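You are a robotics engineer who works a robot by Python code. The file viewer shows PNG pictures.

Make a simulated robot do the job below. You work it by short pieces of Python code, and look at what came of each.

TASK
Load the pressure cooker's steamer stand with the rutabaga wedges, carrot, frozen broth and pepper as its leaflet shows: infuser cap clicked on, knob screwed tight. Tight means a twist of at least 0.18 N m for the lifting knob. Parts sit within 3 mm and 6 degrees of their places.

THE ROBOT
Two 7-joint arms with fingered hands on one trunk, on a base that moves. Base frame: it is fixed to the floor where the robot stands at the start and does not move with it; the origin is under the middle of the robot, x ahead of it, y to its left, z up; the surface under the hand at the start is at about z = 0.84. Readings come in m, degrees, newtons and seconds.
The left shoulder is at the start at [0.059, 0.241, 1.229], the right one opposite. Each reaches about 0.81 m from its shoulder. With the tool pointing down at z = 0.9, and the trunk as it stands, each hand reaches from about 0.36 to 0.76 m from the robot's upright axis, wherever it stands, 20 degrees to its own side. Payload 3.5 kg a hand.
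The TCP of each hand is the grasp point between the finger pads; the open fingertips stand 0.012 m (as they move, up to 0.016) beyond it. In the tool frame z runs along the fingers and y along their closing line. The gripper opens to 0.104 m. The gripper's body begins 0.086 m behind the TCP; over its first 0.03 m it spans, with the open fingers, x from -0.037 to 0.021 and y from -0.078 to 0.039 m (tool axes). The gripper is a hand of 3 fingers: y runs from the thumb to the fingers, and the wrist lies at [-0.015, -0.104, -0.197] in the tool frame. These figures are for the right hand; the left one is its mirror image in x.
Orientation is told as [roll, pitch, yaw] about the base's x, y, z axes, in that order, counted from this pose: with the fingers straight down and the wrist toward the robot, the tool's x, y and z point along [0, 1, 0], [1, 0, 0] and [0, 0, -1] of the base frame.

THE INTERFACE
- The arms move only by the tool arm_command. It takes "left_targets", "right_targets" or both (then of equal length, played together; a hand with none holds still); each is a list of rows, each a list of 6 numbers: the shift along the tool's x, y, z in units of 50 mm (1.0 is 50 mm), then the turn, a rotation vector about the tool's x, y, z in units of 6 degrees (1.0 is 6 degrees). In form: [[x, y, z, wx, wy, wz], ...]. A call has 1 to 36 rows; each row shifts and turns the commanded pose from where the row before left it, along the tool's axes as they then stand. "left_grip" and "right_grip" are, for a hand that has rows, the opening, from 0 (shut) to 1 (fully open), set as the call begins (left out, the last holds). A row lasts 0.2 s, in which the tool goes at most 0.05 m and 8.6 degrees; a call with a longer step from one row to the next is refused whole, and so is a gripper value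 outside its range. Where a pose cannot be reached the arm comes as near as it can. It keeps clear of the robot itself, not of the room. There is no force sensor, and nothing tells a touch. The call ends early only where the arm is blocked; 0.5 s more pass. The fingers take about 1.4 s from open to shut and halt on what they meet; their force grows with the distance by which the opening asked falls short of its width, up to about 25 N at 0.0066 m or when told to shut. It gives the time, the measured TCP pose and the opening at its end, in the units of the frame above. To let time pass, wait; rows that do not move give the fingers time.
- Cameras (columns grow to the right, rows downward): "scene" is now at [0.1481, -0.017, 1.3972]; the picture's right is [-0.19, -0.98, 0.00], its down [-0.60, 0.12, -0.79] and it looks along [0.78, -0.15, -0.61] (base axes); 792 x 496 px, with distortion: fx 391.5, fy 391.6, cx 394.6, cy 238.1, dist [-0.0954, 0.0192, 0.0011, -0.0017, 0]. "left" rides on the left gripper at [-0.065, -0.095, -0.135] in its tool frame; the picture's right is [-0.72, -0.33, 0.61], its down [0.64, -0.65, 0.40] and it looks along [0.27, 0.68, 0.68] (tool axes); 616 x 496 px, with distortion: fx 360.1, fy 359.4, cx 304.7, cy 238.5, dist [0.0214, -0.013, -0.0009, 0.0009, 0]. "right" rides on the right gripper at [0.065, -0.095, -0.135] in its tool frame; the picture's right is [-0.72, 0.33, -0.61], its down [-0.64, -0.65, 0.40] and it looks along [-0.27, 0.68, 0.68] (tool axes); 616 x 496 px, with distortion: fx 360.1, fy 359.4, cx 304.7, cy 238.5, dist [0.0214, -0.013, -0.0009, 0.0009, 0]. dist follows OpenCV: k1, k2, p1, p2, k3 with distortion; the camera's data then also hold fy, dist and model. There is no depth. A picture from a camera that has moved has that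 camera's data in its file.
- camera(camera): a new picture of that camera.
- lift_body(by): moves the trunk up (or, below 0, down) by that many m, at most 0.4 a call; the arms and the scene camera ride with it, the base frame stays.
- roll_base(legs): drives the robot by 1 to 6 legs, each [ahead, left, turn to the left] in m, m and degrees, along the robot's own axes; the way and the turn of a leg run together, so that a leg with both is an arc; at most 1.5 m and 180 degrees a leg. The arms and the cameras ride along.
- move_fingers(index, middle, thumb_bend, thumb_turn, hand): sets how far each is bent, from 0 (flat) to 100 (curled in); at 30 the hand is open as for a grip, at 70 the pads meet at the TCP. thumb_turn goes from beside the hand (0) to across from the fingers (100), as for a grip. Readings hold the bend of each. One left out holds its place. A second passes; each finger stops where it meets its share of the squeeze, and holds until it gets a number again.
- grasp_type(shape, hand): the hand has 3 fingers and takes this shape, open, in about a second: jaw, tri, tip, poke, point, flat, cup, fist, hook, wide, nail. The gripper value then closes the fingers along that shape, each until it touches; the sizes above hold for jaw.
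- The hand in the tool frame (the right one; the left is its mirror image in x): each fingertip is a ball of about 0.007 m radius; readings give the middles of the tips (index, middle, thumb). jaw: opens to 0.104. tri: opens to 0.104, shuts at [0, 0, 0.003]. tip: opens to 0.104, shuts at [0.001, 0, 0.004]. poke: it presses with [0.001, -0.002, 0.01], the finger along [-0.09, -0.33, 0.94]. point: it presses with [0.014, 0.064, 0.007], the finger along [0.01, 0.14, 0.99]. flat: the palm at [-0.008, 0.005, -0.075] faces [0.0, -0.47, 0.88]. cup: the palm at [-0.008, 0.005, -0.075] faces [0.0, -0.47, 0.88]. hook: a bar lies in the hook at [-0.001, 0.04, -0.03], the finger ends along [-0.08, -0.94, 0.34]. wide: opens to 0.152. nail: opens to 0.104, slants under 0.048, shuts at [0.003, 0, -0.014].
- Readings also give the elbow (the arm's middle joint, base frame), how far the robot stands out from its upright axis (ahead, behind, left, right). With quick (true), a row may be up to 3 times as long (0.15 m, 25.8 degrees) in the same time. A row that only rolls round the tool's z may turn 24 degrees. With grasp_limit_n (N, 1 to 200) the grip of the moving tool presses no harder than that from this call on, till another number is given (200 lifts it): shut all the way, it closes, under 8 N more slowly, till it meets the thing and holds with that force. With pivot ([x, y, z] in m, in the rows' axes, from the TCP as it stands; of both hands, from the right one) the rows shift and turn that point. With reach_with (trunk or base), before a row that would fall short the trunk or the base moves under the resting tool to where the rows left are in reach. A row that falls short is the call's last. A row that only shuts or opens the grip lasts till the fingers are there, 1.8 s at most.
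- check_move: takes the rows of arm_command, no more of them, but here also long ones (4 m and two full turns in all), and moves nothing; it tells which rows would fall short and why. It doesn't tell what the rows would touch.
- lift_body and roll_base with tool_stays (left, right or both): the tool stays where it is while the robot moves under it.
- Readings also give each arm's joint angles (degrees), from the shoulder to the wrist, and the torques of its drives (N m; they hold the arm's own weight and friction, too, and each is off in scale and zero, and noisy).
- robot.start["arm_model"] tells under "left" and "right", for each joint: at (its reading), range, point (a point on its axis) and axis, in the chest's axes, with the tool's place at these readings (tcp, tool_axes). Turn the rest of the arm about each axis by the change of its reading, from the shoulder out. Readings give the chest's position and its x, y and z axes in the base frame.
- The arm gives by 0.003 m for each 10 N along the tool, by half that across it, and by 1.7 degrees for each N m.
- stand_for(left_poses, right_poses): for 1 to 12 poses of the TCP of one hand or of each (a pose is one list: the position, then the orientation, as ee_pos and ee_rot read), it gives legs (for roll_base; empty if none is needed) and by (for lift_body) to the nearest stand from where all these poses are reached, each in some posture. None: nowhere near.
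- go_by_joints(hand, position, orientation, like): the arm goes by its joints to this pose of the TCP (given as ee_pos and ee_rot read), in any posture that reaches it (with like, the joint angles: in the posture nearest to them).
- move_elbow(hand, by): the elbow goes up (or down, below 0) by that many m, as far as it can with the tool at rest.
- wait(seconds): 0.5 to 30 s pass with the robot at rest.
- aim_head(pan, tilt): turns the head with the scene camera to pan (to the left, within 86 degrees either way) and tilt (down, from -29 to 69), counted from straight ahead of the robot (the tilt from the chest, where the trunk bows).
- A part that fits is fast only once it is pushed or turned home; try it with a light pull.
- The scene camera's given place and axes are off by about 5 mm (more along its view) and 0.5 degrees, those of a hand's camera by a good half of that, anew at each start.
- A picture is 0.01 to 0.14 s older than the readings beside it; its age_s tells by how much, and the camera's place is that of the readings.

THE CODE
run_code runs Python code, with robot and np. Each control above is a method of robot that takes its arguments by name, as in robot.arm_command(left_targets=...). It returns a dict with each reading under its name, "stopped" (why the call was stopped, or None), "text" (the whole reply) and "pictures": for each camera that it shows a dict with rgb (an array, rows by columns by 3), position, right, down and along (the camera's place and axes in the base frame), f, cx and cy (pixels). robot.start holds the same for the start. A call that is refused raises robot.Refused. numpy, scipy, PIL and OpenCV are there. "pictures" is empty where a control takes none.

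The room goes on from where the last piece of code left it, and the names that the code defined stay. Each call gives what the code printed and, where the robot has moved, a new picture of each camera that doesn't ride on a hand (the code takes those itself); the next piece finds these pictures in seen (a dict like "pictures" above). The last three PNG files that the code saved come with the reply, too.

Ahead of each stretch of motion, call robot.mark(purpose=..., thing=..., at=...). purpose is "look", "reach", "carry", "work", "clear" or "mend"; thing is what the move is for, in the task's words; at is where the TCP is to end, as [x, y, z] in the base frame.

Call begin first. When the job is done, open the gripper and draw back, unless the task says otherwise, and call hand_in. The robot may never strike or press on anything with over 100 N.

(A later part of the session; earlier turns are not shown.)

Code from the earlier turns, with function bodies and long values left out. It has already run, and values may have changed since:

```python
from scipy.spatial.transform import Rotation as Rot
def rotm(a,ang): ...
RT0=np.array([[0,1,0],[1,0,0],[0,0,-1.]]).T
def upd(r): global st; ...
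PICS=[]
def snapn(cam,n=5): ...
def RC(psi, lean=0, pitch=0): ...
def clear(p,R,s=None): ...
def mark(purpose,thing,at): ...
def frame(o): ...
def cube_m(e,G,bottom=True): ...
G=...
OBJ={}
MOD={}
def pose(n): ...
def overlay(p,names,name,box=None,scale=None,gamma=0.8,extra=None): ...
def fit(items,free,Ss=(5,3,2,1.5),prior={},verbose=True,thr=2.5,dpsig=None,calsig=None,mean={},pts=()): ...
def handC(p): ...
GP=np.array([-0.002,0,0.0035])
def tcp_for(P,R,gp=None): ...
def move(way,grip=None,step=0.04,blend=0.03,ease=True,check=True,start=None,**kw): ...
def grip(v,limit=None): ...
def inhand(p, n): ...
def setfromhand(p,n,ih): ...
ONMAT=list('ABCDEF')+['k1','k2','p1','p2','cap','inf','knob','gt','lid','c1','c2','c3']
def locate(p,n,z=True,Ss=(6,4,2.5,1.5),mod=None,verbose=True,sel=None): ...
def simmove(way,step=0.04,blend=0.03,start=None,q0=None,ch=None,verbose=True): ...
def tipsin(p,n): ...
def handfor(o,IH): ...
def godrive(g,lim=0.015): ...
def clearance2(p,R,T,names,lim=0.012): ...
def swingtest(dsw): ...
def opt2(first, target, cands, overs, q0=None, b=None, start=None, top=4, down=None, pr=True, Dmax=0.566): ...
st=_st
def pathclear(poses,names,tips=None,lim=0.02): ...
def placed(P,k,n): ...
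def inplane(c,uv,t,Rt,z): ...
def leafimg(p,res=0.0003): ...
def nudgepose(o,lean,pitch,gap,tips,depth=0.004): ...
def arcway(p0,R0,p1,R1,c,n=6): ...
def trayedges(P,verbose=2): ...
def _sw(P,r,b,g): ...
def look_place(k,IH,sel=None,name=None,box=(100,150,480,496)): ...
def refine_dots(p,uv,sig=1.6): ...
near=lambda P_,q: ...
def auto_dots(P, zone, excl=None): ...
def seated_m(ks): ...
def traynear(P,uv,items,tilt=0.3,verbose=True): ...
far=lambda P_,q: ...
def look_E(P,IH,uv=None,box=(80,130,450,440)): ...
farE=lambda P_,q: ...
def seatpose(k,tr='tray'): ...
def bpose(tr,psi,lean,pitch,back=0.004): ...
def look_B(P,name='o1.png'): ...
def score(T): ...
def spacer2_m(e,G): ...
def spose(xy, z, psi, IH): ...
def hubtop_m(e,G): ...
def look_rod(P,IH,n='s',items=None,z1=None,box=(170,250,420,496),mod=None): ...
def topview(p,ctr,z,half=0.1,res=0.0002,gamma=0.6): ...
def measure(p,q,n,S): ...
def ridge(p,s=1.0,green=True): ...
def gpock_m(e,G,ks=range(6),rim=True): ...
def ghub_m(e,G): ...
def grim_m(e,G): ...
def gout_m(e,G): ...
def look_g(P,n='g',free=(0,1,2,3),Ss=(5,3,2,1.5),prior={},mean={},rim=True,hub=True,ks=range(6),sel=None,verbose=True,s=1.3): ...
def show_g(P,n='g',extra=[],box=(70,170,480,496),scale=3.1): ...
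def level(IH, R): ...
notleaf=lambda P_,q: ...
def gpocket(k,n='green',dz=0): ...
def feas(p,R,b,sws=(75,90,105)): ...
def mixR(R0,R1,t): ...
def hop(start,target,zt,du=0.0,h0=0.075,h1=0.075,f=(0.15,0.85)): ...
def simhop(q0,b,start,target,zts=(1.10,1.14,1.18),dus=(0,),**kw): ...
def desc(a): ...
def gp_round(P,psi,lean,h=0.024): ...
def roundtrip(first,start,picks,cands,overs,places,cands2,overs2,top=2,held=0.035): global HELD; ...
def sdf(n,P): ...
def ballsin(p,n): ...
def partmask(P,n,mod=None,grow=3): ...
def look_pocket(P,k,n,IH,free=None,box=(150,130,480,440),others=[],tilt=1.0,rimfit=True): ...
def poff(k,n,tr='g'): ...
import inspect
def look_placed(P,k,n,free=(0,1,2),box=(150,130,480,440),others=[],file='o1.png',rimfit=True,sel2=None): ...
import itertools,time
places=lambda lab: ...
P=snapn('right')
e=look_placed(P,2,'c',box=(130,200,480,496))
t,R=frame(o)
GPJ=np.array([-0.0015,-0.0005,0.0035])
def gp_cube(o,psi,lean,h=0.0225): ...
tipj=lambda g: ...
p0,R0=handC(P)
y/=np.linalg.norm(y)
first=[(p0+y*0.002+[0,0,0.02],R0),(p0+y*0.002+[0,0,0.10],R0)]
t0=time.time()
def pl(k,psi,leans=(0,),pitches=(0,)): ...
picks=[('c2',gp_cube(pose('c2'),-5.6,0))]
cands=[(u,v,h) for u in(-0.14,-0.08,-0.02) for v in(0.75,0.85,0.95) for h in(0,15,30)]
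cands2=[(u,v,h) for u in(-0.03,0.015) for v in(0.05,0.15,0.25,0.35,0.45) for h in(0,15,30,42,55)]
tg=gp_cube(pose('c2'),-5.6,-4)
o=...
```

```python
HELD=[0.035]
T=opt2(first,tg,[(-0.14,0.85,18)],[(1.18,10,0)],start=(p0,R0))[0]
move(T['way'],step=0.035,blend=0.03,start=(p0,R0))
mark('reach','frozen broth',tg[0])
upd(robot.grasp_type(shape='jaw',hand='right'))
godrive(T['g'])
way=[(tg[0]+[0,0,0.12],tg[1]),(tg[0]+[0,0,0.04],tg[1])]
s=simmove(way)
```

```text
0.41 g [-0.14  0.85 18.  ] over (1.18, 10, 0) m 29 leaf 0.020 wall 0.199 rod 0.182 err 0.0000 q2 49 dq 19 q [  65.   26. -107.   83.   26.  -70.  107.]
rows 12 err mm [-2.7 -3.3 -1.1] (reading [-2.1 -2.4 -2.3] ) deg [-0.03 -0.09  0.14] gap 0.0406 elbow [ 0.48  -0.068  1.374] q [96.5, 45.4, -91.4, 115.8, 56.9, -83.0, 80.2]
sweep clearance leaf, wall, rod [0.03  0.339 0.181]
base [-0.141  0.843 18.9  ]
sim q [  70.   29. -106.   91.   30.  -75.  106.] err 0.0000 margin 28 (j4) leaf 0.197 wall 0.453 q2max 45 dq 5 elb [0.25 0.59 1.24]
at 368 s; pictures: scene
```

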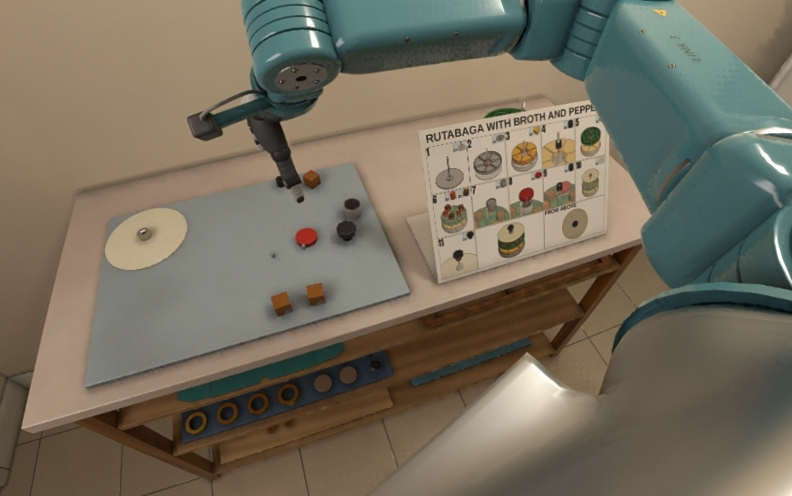

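```python
move(way,grip=0.44,step=0.04,blend=0.04)
P=snapn('right')
OBJ['c']=list(pose('c2'))+[0,0]; MOD['c']=cube_m
locate(P,'c'); tipsin(P,'c')
overlay(P,['c','c1'],'o1.png',gamma=0.7);
```

```text
rows 8 err mm [ 0.6 -1.3 -2. ] (reading [ 0.6  1.1 -3.7] ) deg [-0.02 -0.22  0.13] gap 0.046 elbow [0.245 0.596 1.243] q [69.6, 28.5, -105.9, 89.7, 29.6, -74.8, 105.7]
c0=386.40(0.34) c1=826.15(0.30) c2=852.22(0.62) c3=-5.62(0.77)
  n,med 144:c:41:0.39
  tips in part frame [[31.9, 9.6, 58.8], [30.7, -6.3, 59.7], [-29.1, 3.2, 60.3]]
at 373 s; pictures: scene, o1.png
```

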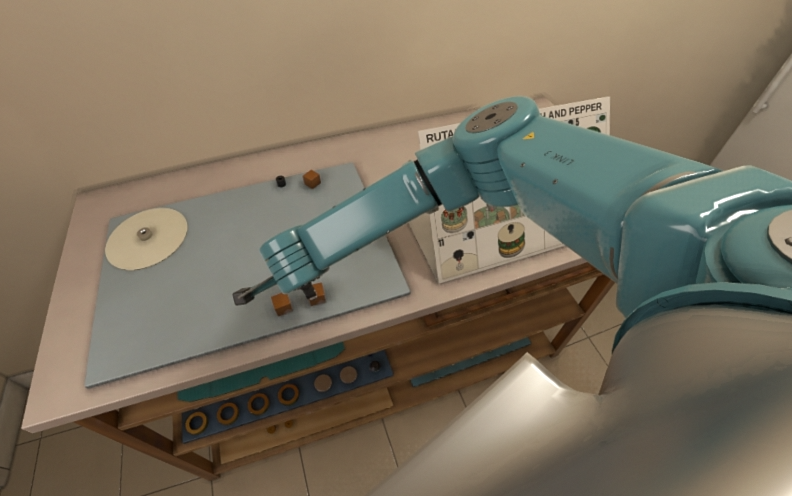

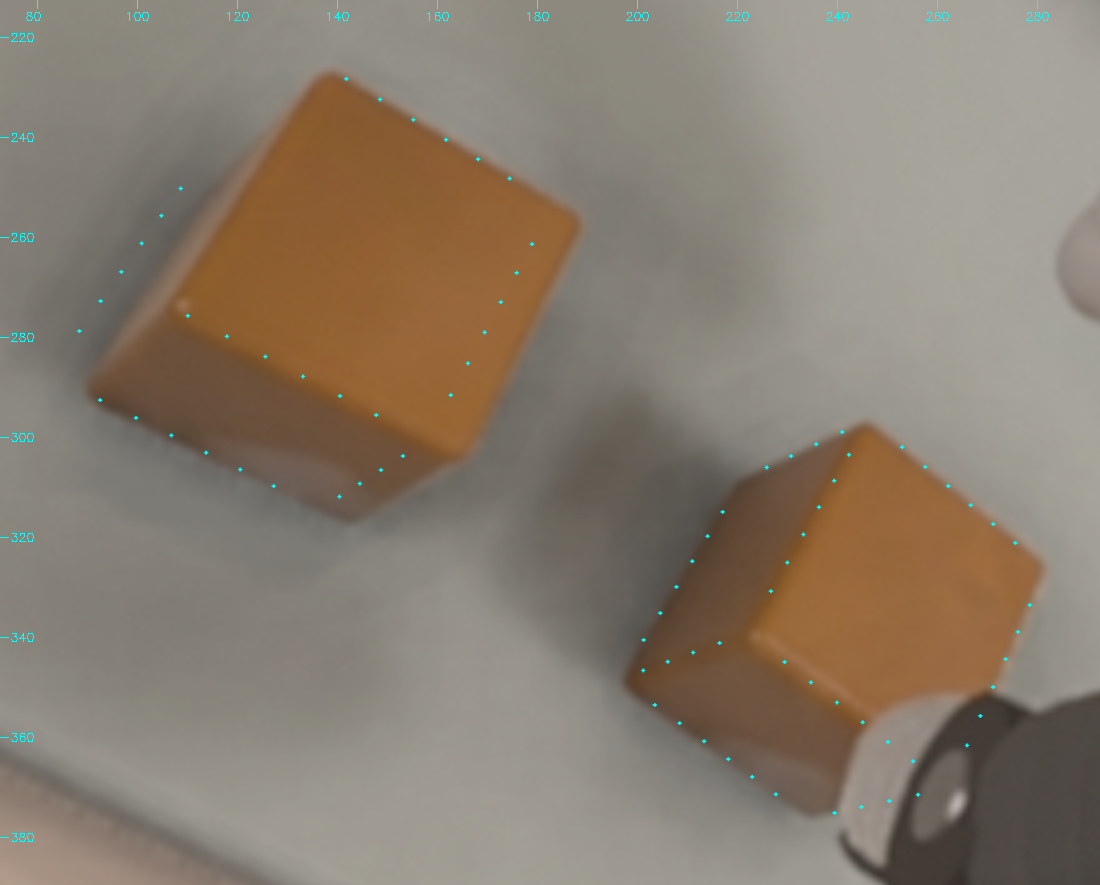

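```python
OBJ['c1']=list(pose('c1')); OBJ['c1'][1]-=0.0035; locate(P,'c1')
GPJ=np.array([-0.002,-0.0005,0.0035])
p0,R0=handC(P); c=pose('c'); tg=gp_cube(c,c[3],-4,0.0228)
move([(np.r_[tg[0][:2],p0[2]-0.012],tg[1]),tg],step=0.014,blend=0.005,start=(p0,R0))
P=snapn('right'); locate(P,'c'); tipsin(P,'c')
overlay(P,['c','c1'],'o1.png',gamma=0.7);
```

```text
c10=385.79(0.27) c11=891.54(0.12) c12=853.34(0.57) c13=4.59(0.62)
  n,med 144:c1:34:0.29
rows 4 err mm [0.6 1.1 2. ] (reading [1.8 0.4 0.8] ) deg [ 0.11  0.37 -0.38] gap 0.046 elbow [0.242 0.605 1.22 ] q [65.5, 26.6, -106.0, 83.6, 27.3, -71.0, 106.3]
c0=386.36(0.33) c1=828.90(0.30) c2=852.62(0.50) c3=-3.45(0.73)
  n,med 145:c:38:0.29
  tips in part frame [[32.4, 4.7, 23.1], [30.5, -11.2, 24.0], [-28.8, 1.1, 25.3]]
at 374 s; pictures: scene, o1.png
```

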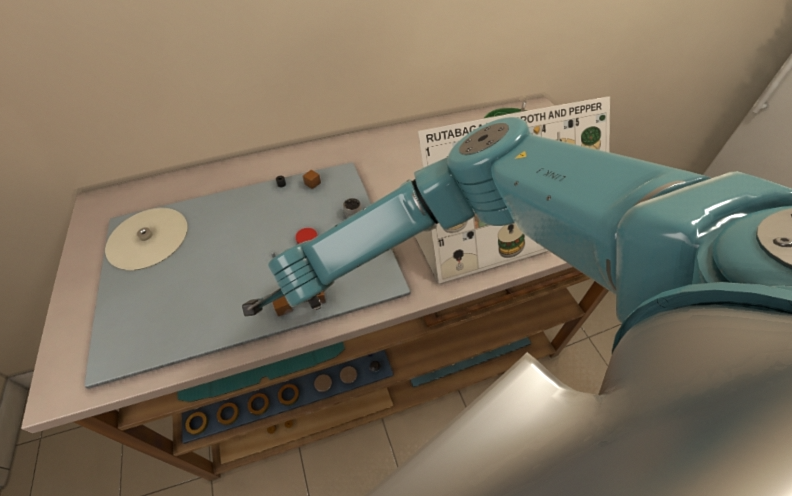

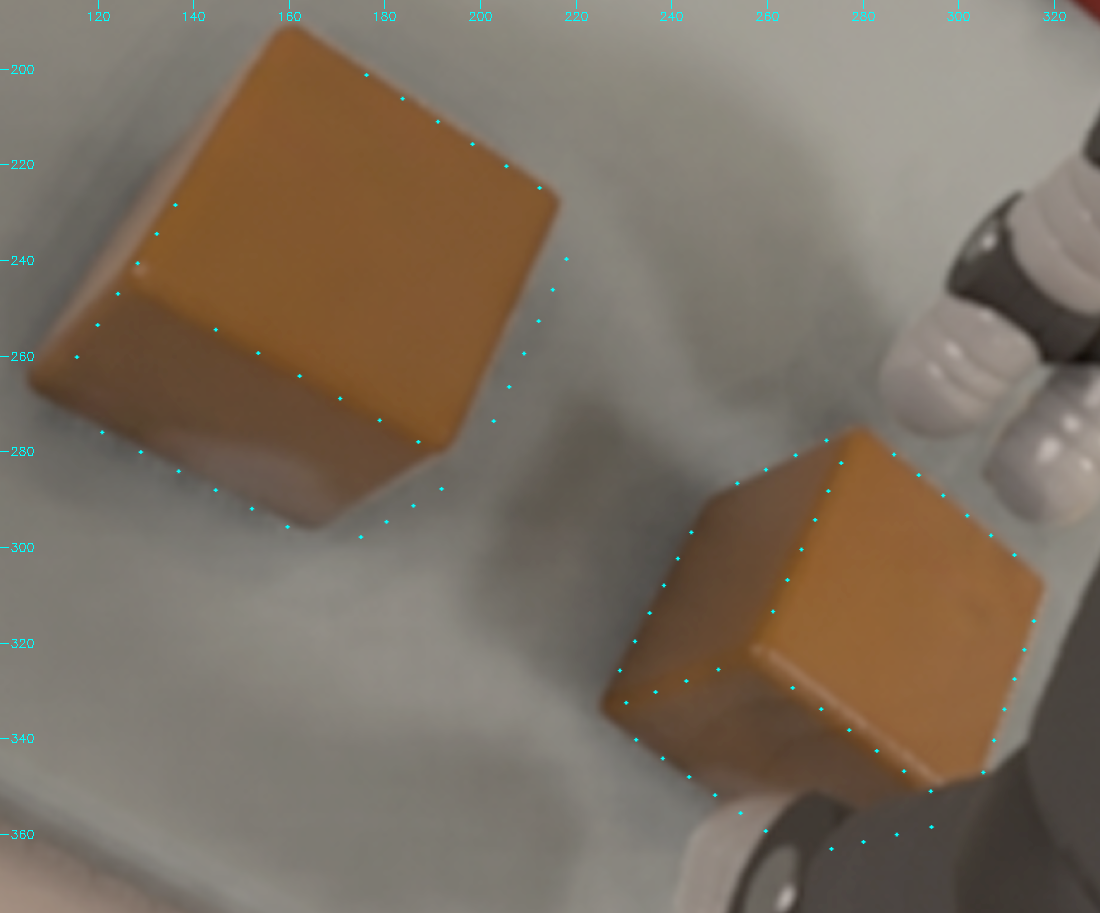

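```python
def rcube_m(e,G):
    r=G['c_r']; a=G['c_A']/2-r; z0=r; z1=G['c_H']-r; out=[]; cen=np.array([0,0,(z0+z1)/2]); half=np.array([a,a,(z1-z0)/2])
    for ax in range(3):
        i,j=[k for k in range(3) if k!=ax]
        for si in(-1,1):
            for sj in(-1,1):
                t=np.linspace(-0.8,0.8,7); P_=np.tile(cen,(7,1)); P_[:,ax]+=t*half[ax]; P_[:,i]+=si*half[i]; P_[:,j]+=sj*half[j]
                T_=np.zeros((7,3)); T_[:,ax]=1; v=e-P_; v[:,ax]=0; v/=np.linalg.norm(v,axis=1)[:,None]
                n=np.cross(T_,v); o=np.zeros(3); o[i]=si; o[j]=sj; n*=np.sign(n@o)[:,None]
                vis=(n[:,i]*si>0.08)&(n[:,j]*sj>0.08)
                out.append((P_+r*n,T_,vis))
    return out
G.update(c_r=0.002,c_A=0.030,c_H=0.029)
Pa,Pb=PICS[144],PICS[145]
OBJ['ca']=[0.3864,0.8262,0.8515,-5,0,0]; OBJ['cb']=[0.3864,0.8289,0.8515,-5,0,0]; OBJ['da']=[0.3858,0.8915,0.8515,4,0,0]; OBJ['db']=[0.3858,0.894,0.8515,4,0,0]
items=[(Pa,'ca',rcube_m),(Pb,'cb',rcube_m),(Pa,'da',rcube_m),(Pb,'db',rcube_m)]
fit(items,[(n,i) for n in('ca','cb','da','db') for i in(0,1,2,3)]+['c_r','c_A','c_H'],Ss=(5,3,2,1.5),prior={(n,2):0.0007 for n in('ca','cb','da','db')})
overlay(Pb,[('cb',rcube_m),('db',rcube_m)],'o1.png',gamma=0.7);
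```

```text
ca0=385.87(0.29) ca1=826.71(0.28) ca2=851.72(0.54) ca3=-4.20(0.66) cb0=386.40(0.32) cb1=829.13(0.29) cb2=851.19(0.50) cb3=-3.77(0.66) da0=386.04(0.29) da1=891.41(0.13) da2=851.68(0.55) da3=4.79(0.55) db0=386.39(0.29) db1=894.06(0.12) db2=851.33(0.49) db3=4.62(0.50) c_r=1.68(0.59) c_A=29.11(0.29) c_H=30.50(0.38)
  n,med 144:ca:34:0.09 145:cb:29:0.11 144:da:35:0.14 145:db:35:0.18
at 374 s; pictures: o1.png
```

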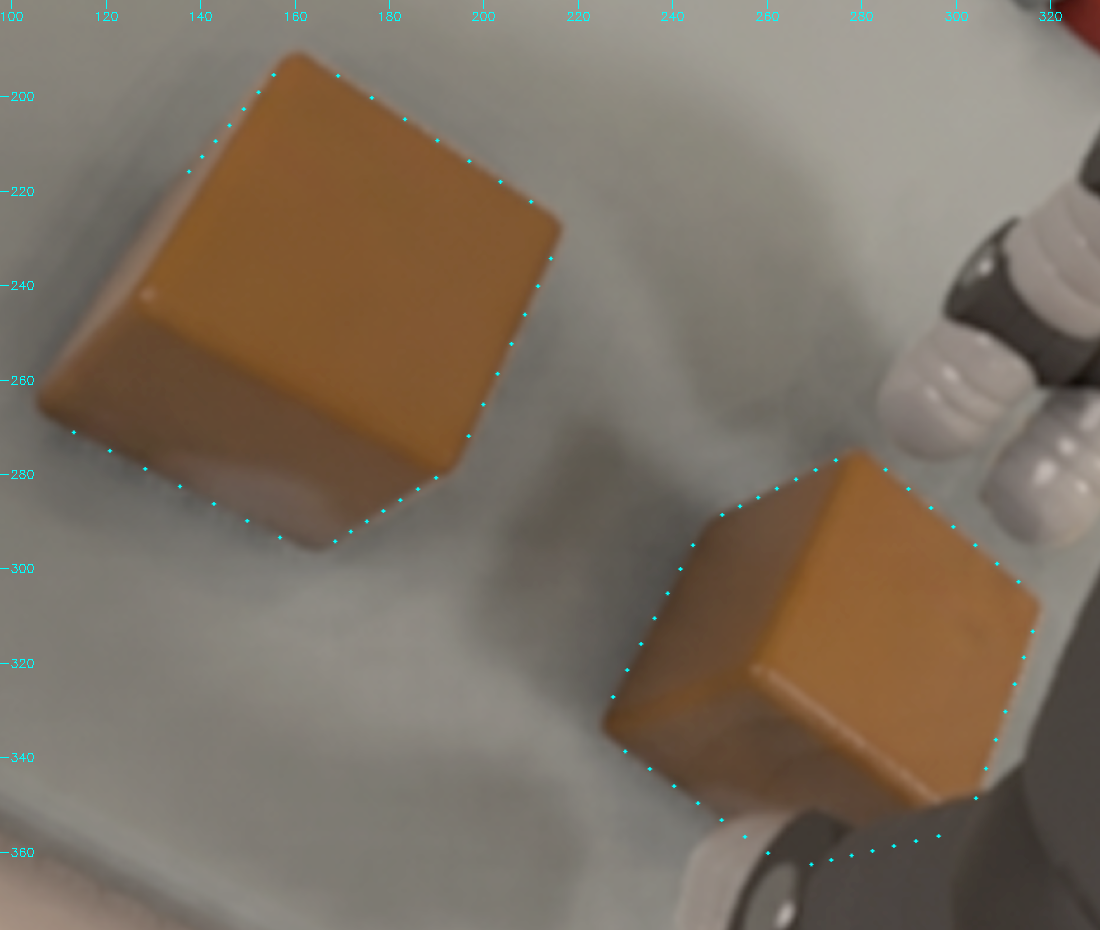

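```python
MOD['c']=rcube_m; G['c_h']=G['c_H']; G['c_a']=G['c_A']; OBJ['c']=list(OBJ['cb']); OBJ['c1']=[0.3863,0.894,np.nan,4.7]; MOD['c1']=MOD['c3']=rcube_m
tipsin(P,'c'); p0,R0=handC(P); c=pose('c'); tg=gp_cube(c,c[3],-4,0.0235); print((tg[0]-p0)*1000)
move([(tg[0],tg[1])],step=0.01,start=(p0,R0))
P=snapn('right'); C4=[('c',i) for i in range(4)]; fit([(P,'c')],C4,Ss=(5,3,2,1.5),prior={('c',2):0.0007}); tipsin(P,'c')
```

```text
tips in part frame [[32.4, 4.7, 24.5], [30.6, -11.3, 25.4], [-28.8, 0.7, 26.7]]
[-0.7101  1.9346 -2.2829]
rows 3 err mm [-1.3 -0.1  0.1] (reading [-0.2  0.7 -0.2] ) deg [-0.06 -0.15  0.05] gap 0.046 elbow [0.237 0.602 1.223] q [65.3, 26.6, -106.6, 83.9, 26.0, -69.9, 105.6]
c0=385.91(0.35) c1=828.51(0.26) c2=851.11(0.53) c3=-4.05(0.74)
  n,med 146:c:23:0.14
  tips in part frame [[30.5, 8.4, 22.7], [29.4, -7.6, 23.7], [-30.4, 1.8, 24.3]]
at 375 s; pictures: scene
```

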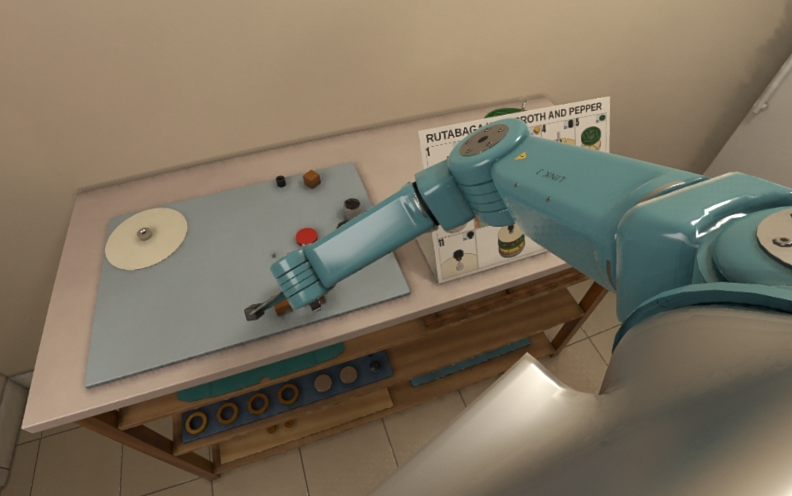

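```python
grip(0,12)
P=snapn('right'); C6=[('c',i) for i in range(6)]
PRC={('c',0):0.002,('c',1):0.002,('c',2):0.0004,('c',3):3,('c',4):1,('c',5):1}
fit([(P,'c')],C6,Ss=(5,3,2,1.5),prior=PRC); tipsin(P,'c'); IH=inhand(P,'c')
overlay(P,['c'],'o1.png',box=(200,220,400,400),gamma=0.7)
HELD=[0.04]; p0,R0=handC(P)
first=[(p0+[0,0,0.03],R0),(p0+[0,0,0.10],R0)]
def cpose(k,psi,IH,n='green',dz=0):
    o=gpocket(k,n,dz); o[4:]=0; p,R=handfor(o,IH); d=psi-np.degrees(np.arctan2(R[1,1],R[0,1])); o[3]+=90*np.round(d/90); return handfor(o,IH)
tg=cpose(1,-21.5,IH); print(Rot.from_matrix(tg[1]@RT0.T).as_euler('xyz',degrees=True))
o=opt2(first,tg,[(u,v,h) for u in(-0.02,0.015) for v in(0.35,0.42,0.5,0.56) for h in(10,20,30)],[(1.18,None,0)],start=(p0,R0),top=8)
```

```text
gap 0.0259 bend [61.0, 61.0, 59.0, 100.0] tips [[0.006, 0.0187, 0.0035], [-0.0112, 0.0188, 0.0042], [0.0006, -0.0204, 0.0033]]
c0=385.31(0.32) c1=828.50(0.23) c2=851.13(0.39) c3=-3.15(0.87) c4=-0.25(0.84) c5=0.05(0.94)
  n,med 147:c:15:0.14
  tips in part frame [[19.3, 7.9, 23.4], [19.2, -9.3, 23.8], [-19.9, 3.0, 23.8]]
[ -3.7832  -0.2194 -22.2232]
0.84 g [ 0.015  0.35  30.   ] over (1.18, None, 0) m 19 leaf 0.028 wall 0.165 rod 0.137 err 0.0000 q2 49 dq 6 q [  72.   41. -100.   74.   41.  -72.  103.]
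0.83 g [ 0.015  0.42  20.   ] over (1.18, None, 0) m 26 leaf 0.027 wall 0.165 rod 0.137 err 0.0000 q2 44 dq 6 q [  73.   35. -100.   67.   41.  -66.   94.]
0.81 g [-0.02  0.35 30.  ] over (1.18, None, 0) m 24 leaf 0.027 wall 0.165 rod 0.137 err 0.0000 q2 46 dq 6 q [ 72.  37. -99.  61.  44. -66.  96.]
0.80 g [ 0.015  0.5   20.   ] over (1.18, None, 0) m 30 leaf 0.026 wall 0.165 rod 0.137 err 0.0000 q2 56 dq 6 q [  72.   47. -101.   73.   41.  -60.   92.]
0.79 g [ 0.015  0.35  20.   ] over (1.18, None, 0) m 23 leaf 0.026 wall 0.165 rod 0.137 err 0.0000 q2 35 dq 6 q [ 73.  23. -99.  57.  42. -68.  94.]
0.69 g [ 0.015  0.42  30.   ] over (1.18, None, 0) m 22 leaf 0.024 wall 0.165 rod 0.137 err 0.0000 q2 61 dq 6 q [  72.   52. -101.   81.   40.  -67.  102.]
0.67 g [-0.02  0.5  20.  ] over (1.18, None, 0) m 34 leaf 0.022 wall 0.165 rod 0.137 err 0.0000 q2 51 dq 6 q [ 72.  41. -99.  59.  45. -55.  84.]
0.66 g [-0.02  0.42 20.  ] over (1.18, None, 0) m 30 leaf 0.022 wall 0.165 rod 0.137 err 0.0000 q2 41 dq 6 q [ 72.  29. -98.  52.  45. -60.  86.]
at 377 s; pictures: scene, o1.png
```

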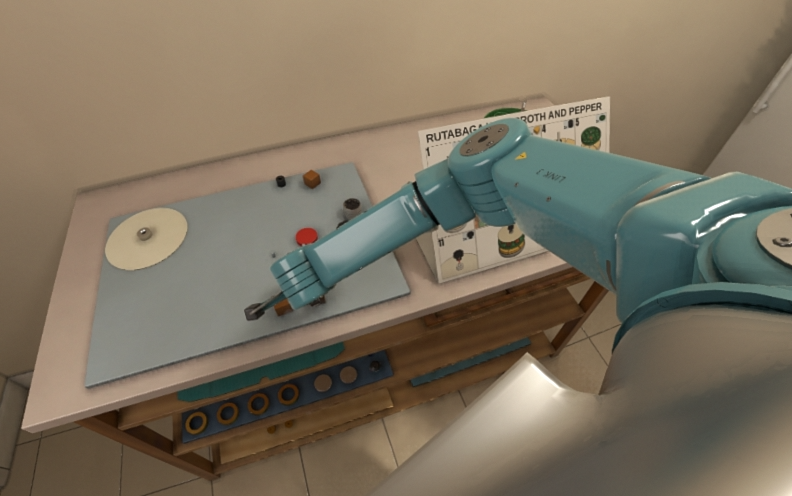

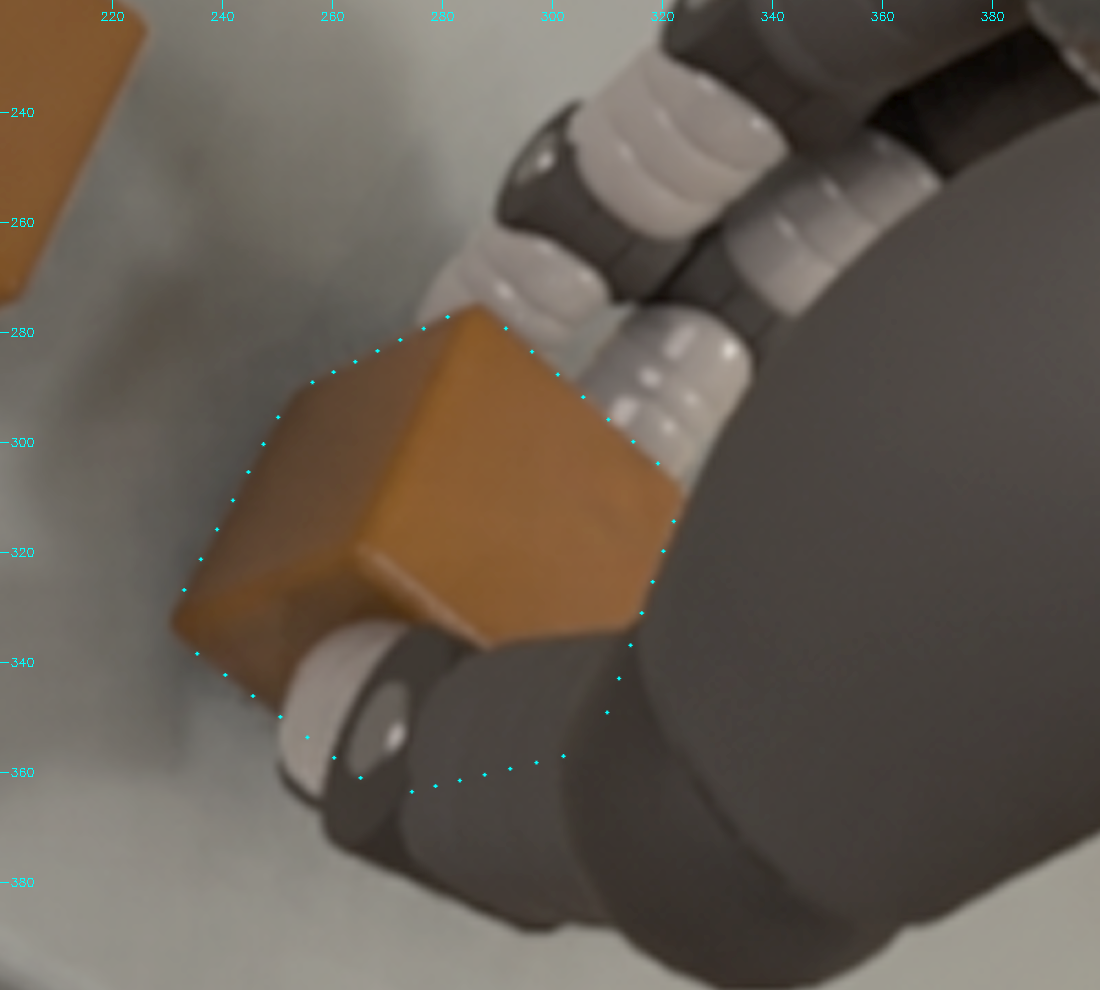

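```python
T=opt2(first,tg,[(0.015,0.45,20)],[(1.18,None,0)],start=(p0,R0))[0]
mark('carry','frozen broth',tg[0]); ONMAT.remove('c2')
move(T['way'],step=0.035,blend=0.03,start=(p0,R0))
P=snapn('right',3); setfromhand(P,'c',IH); fit([(P,'c')],C6,Ss=(4,2.5,1.5),prior=PRC); print(((inhand(P,'c')[0]-IH[0])*1000).round(1))
assert st['right_finger_gap']>0.024
godrive(T['g'])
way=[(tg[0]+[0,0,0.12],tg[1]),(tg[0]+[0,0,0.030],tg[1])]
s=simmove(way); print(pathclear(s['poses'],['rod','ghub','grim','k1']))
```

```text
0.80 g [ 0.015  0.45  20.   ] over (1.18, None, 0) m 27 leaf 0.026 wall 0.165 rod 0.137 err 0.0000 q2 48 dq 6 q [  73.   40. -100.   70.   41.  -64.   93.]
rows 12 err mm [ 1.4 -0.3 -0.3] (reading [ 3.6  0.4 -0.8] ) deg [ 0.1  -0.21  0.24] gap 0.0253 elbow [0.243 0.503 1.37 ] q [95.5, 48.1, -92.1, 85.7, 54.9, -86.8, 78.8]
c0=518.57(0.26) c1=678.18(0.29) c2=1152.60(0.39) c3=-22.01(0.88) c4=-0.19(0.89) c5=-0.11(0.90)
  n,med 148:c:15:0.13
[ 0.  -0.3 -0. ]
sweep clearance leaf, wall, rod [0.055 0.161 0.137]
base [ 0.014  0.455 19.9  ]
sim q [ 75.  43. -99.  74.  42. -67.  91.] err 0.0001 margin 28 (j6) leaf 0.044 wall 0.162 q2max 48 dq 3 elb [0.41 0.15 1.29]
[]
at 383 s; pictures: scene
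```

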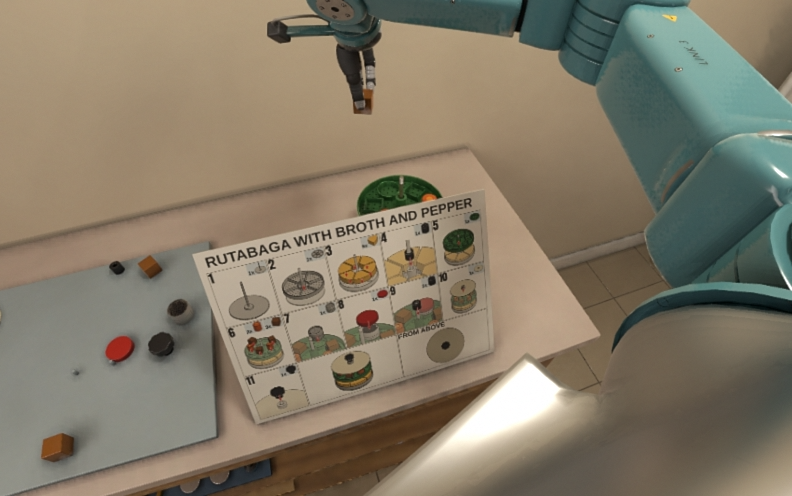

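```python
move(way,step=0.035,blend=0.04)
P=snapn('right'); OBJ['g']=list(pose('green')); e=look_pocket(P,1,'c',IH,free=[0,1,2,3,4,5],box=(150,150,520,496),others=['k1'],tilt=0.5)
```

```text
rows 7 err mm [ 2.   0.8 -1.4] (reading [ 3.9  2.1 -1.7] ) deg [-0.03 -0.17  0.06] gap 0.0257 elbow [0.406 0.153 1.287] q [75.1, 41.5, -99.0, 72.3, 42.4, -66.1, 91.0]
c0=678.69(0.26) c1=298.86(0.30) c2=949.39(0.47) c3=-22.63(0.86) c4=-0.05(0.48) c5=-0.26(0.49)
  n,med 149:c:16:0.22
  in-hand change [ 0.9  0.  -0.1]
g0=654.11(0.11) g1=244.69(0.21) g2=917.90(0.26) g3=8.87(0.12) g4=0.31(0.19) g5=0.08(0.24)
  n,med 149r:g:34:0.10 149:g:19:0.18
  c in pocket 1: radial, tangential, height mm [ 3.5 -3.3 28.2] tilt 0.5 yaw -1.5
at 385 s; pictures: scene, o1.png
```

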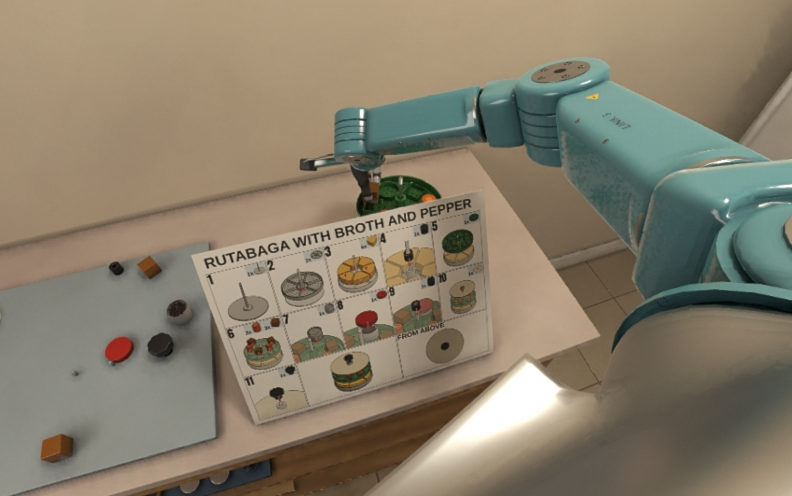

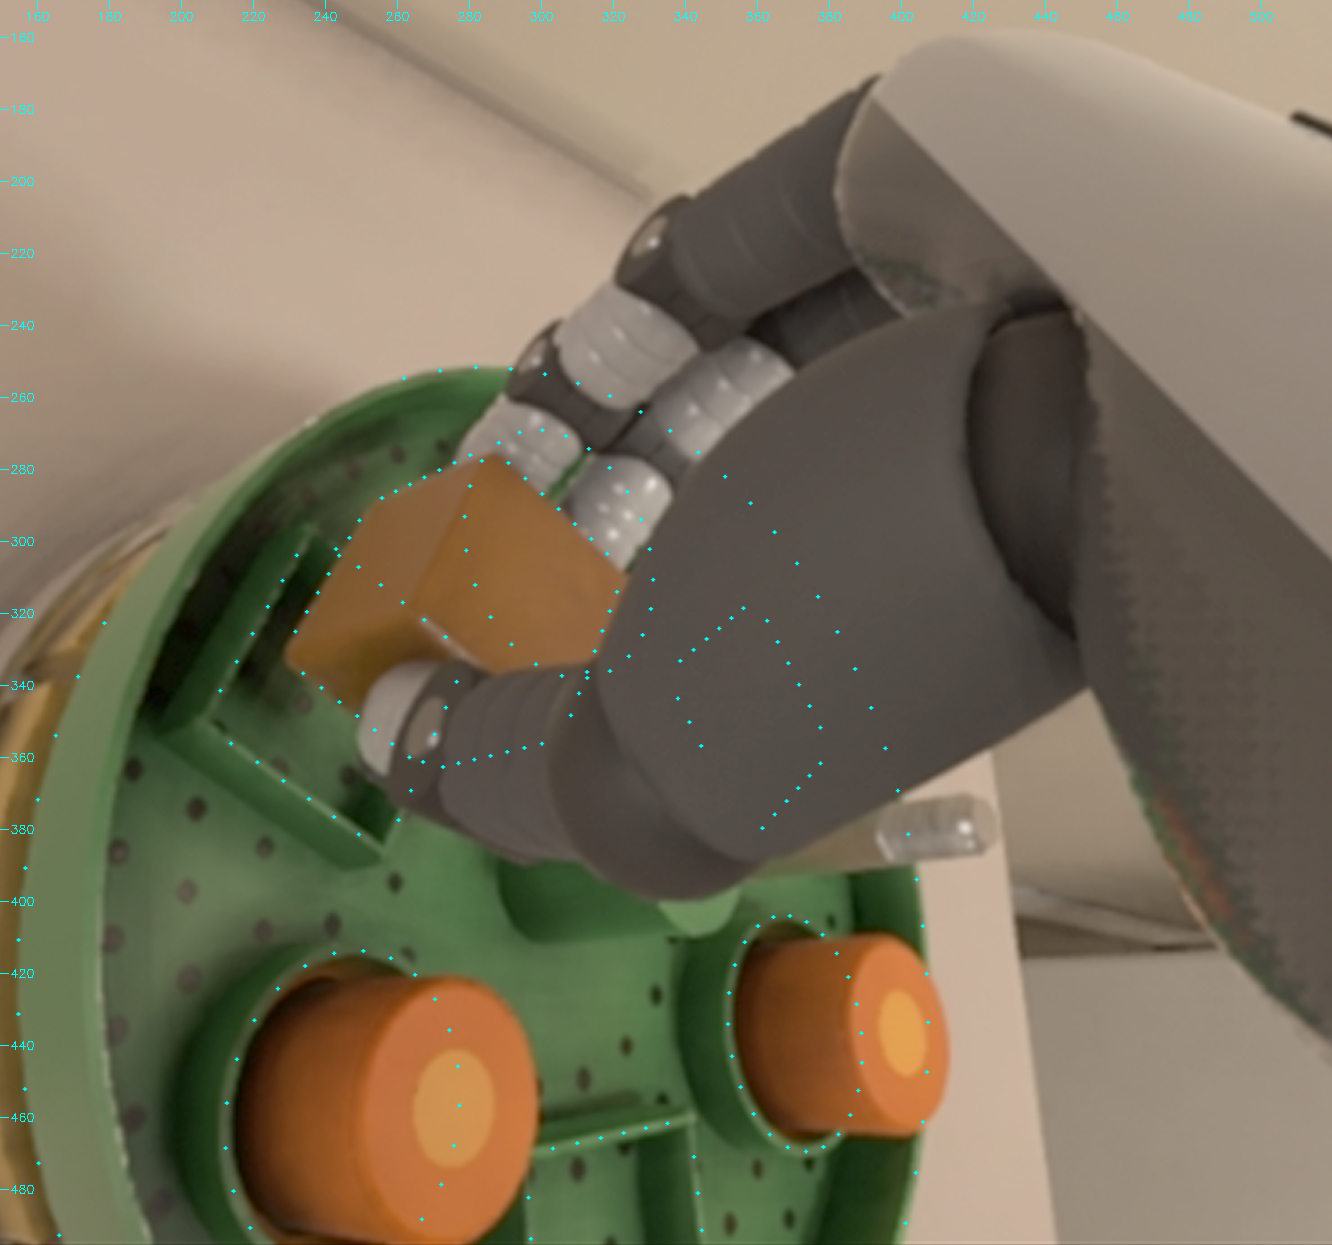

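```python
def part_to(k,n,dz,tr='g',yaw=True,gain=1.0):
    p0,R0=handC(P); o=gpocket(k,tr); c=pose(n); dy=-((c[3]-o[3]+45)%90-45) if yaw else 0
    Rz=rotm([0,0,1],np.radians(dy)); d=o[:3]-c[:3]; d[:2]*=gain
    return (p0,R0),(c[:3]+d+[0,0,dz]+Rz@(p0-c[:3]),Rz@R0)
s0,t1=part_to(1,'c',0.0175)
move([t1],step=0.008,start=s0)
P=snapn('right'); e=look_pocket(P,1,'c',IH,free=[0,1,2,3,4,5],box=(150,220,440,496),tilt=0.5)
```

```text
rows 3 err mm [-1.5 -0.4  0.6] (reading [-0.7 -0.   0.5] ) deg [ 0.06 -0.04 -0.15] gap 0.0257 elbow [0.405 0.151 1.281] q [74.0, 42.3, -99.3, 73.4, 41.0, -64.7, 91.5]
c0=672.34(0.24) c1=296.76(0.29) c2=939.16(0.47) c3=-20.50(0.84) c4=-0.08(0.48) c5=-0.23(0.49)
  n,med 150:c:16:0.24
  in-hand change [ 1.  -0.5 -0. ]
g0=653.60(0.10) g1=244.80(0.17) g2=917.31(0.22) g3=8.87(0.11) g4=0.25(0.15) g5=0.05(0.21)
  n,med 150r:g:42:0.17 150:g:21:0.17
  c in pocket 1: radial, tangential, height mm [-0.7  1.3 18.6] tilt 0.4 yaw 0.6
at 386 s; pictures: scene, o1.png
```

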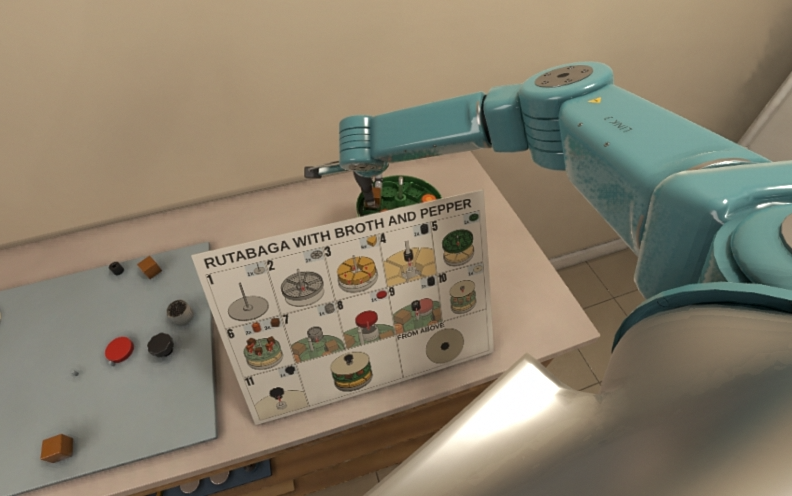

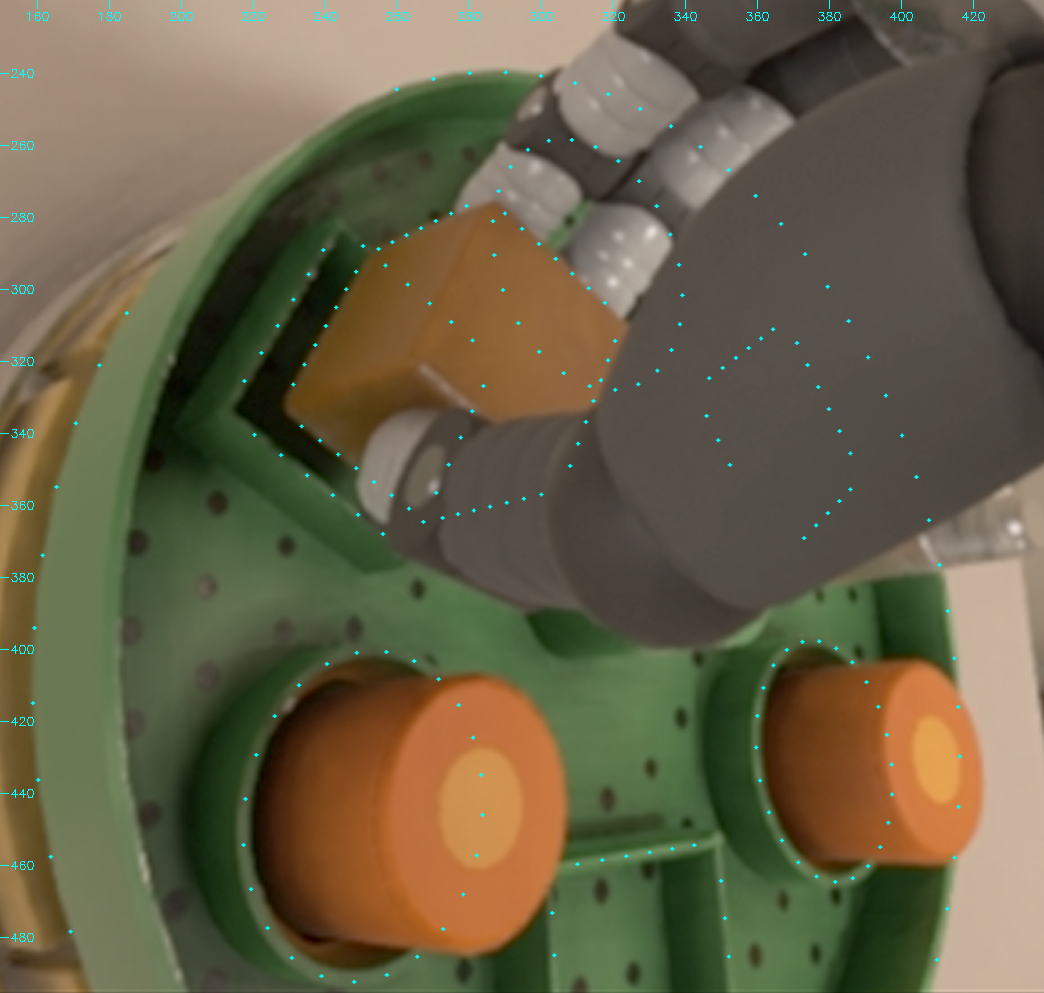

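```python
s0,t1=part_to(1,'c',0.0012,yaw=False,gain=0.7)
move([(np.r_[t1[0][:2],s0[0][2]-0.004],t1[1]),t1],step=0.007,blend=0.002,start=s0)
P=snapn('right'); e=look_pocket(P,1,'c',IH,free=[0,1,2,3,4,5],box=(150,200,440,476),tilt=0.5)
```

```text
rows 4 err mm [ 1.4 -1.3  2.5] (reading [ 3.  -0.8  0.4] ) deg [-0.04  0.04 -0.02] gap 0.0257 elbow [0.405 0.15  1.271] q [72.1, 40.9, -99.3, 70.3, 40.3, -62.7, 91.6]
c0=675.60(0.26) c1=295.21(0.30) c2=924.19(0.47) c3=-22.29(0.91) c4=0.15(0.49) c5=-0.26(0.49)
  n,med 151:c:17:0.44
  in-hand change [0.9 0.5 0. ]
g0=654.36(0.10) g1=244.41(0.19) g2=918.37(0.23) g3=8.91(0.12) g4=0.25(0.15) g5=0.11(0.23)
  n,med 151r:g:26:0.09 151:g:18:0.13
  c in pocket 1: radial, tangential, height mm [-0.9 -1.5  2.6] tilt 0.4 yaw -1.2
at 387 s; pictures: scene, o1.png
```

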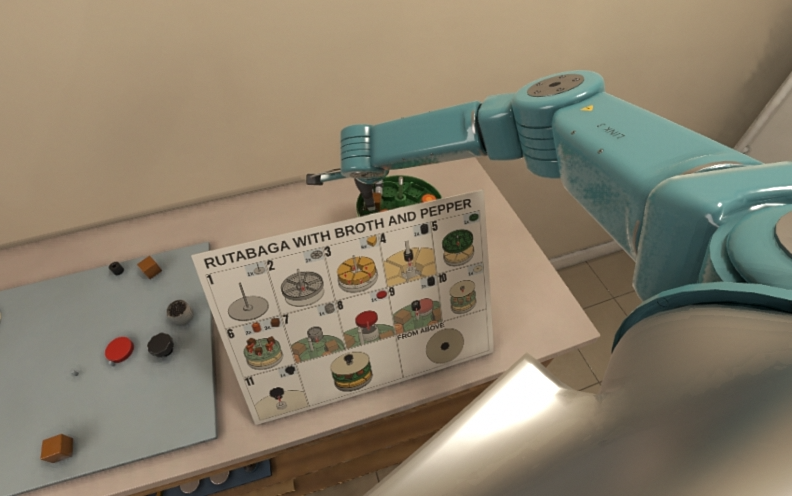

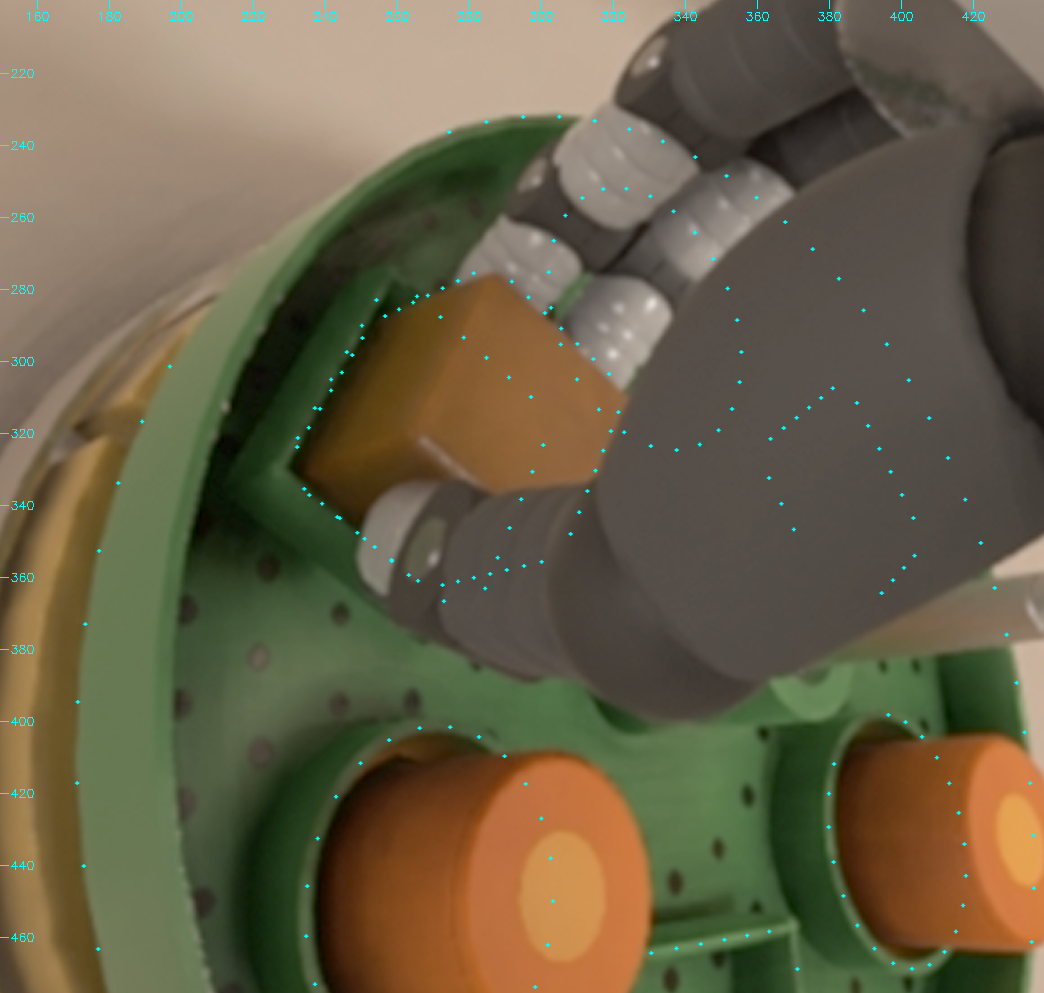

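```python
IH2=(IH[0]+[0.0007,-0.0002,0],IH[1]); setfromhand(P,'c',IH2); poff(1,'c')
s0,t1=part_to(1,'c',0.0006,yaw=False,gain=0.7); print((t1[0]-s0[0])*1000)
move([t1],step=0.007,start=s0)
P=snapn('right')
def look_in(P,k,n,IH,box=(150,200,440,476),others=[]):
    setfromhand(P,n,IH); m=partmask(P,n)
    for o in others: m|=partmask(P,o)
    sel=lambda P_,q:m[np.clip(q[:,1],0,495).astype(int),np.clip(q[:,0],0,615).astype(int)]==0
    look_g(P,free=range(6),Ss=(6,4,2.5,1.5),prior={('g',0):0.003,('g',1):0.003,('g',4):0.4,('g',5):0.4,('g',3):2},mean={('g',2):0.9178,('g',4):0,('g',5):0},sel=sel,hub=False)
    e=poff(k,n); overlay(P,[n,('g',gout_m),('g',gpock_m)],'o1.png',box=box,scale=3.6,gamma=0.65); return e
look_in(P,1,'c',IH2)
```

```text
c in pocket 1: radial, tangential, height mm [-1.1 -0.9  2.7] tilt 0.4 yaw 0.9
[-0.2776  0.9606 -2.0502]
rows 1 err mm [-1.   0.9 -1.8] (reading [ 1.2  2.6 -2.6] ) deg [-0.03  0.03  0.06] gap 0.0256 elbow [0.404 0.155 1.276] q [71.8, 40.6, -99.3, 70.1, 40.0, -62.6, 91.9]
g0=653.91(0.11) g1=244.87(0.19) g2=917.43(0.23) g3=9.38(0.14) g4=0.23(0.15) g5=0.12(0.23)
  n,med 152r:g:27:0.11 152:g:18:0.13
  c in pocket 1: radial, tangential, height mm [-0.2 -0.  -0.3] tilt 0.4 yaw 0.5
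at 388 s; pictures: scene, o1.png
```

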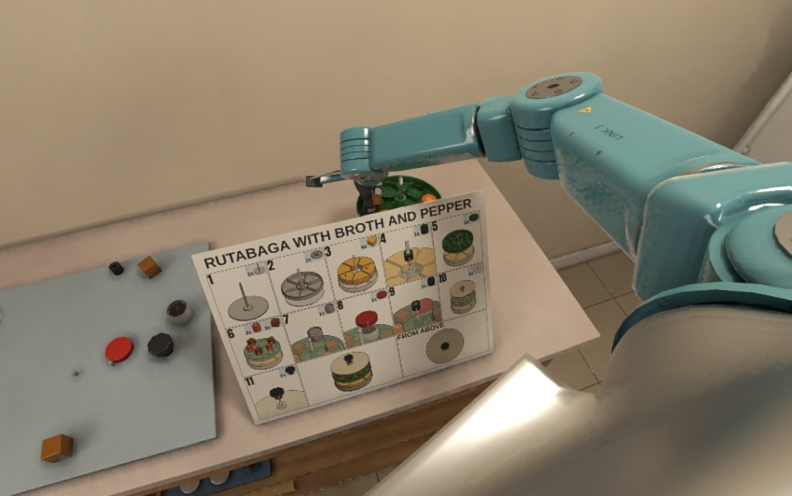

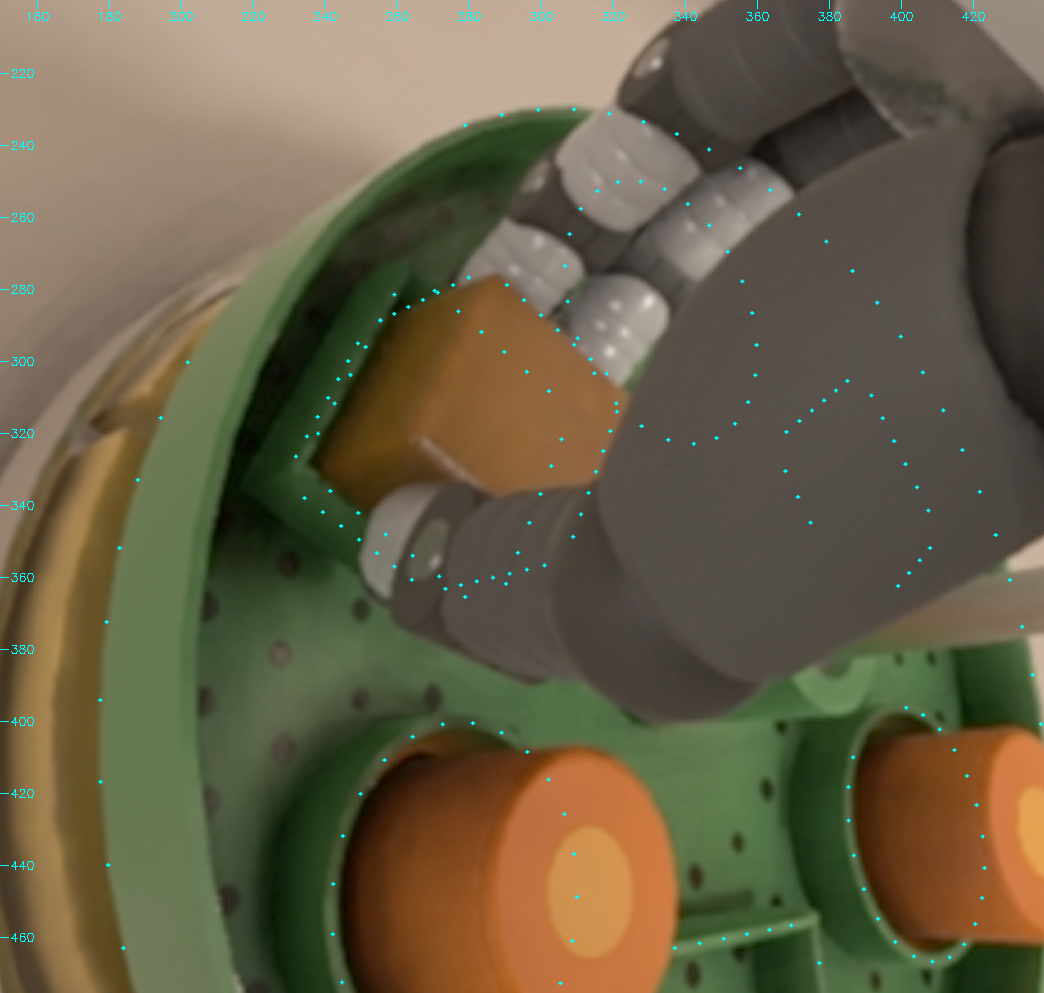

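```python
p0,R0=handC(P); mark('clear','frozen broth',p0+[0,0,0.1])
grip(0.38)
P=snapn('right'); up=lambda P_,q: P_[:,2]>0.935
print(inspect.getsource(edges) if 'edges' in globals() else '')
e=look_placed(P,1,'c',free=(0,1,2,3),box=(150,200,440,476)); tipsin(P,'c')
```

```text
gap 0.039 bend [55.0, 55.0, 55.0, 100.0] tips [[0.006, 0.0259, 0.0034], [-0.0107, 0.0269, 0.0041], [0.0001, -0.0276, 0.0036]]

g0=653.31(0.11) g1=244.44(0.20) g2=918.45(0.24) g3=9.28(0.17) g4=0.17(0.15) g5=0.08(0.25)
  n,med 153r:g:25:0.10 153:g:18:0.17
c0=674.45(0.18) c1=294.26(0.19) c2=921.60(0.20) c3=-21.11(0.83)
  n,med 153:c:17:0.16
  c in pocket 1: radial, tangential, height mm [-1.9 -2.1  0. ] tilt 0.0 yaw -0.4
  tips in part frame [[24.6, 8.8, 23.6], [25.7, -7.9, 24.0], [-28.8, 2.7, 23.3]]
at 389 s; pictures: scene, o1.png
```

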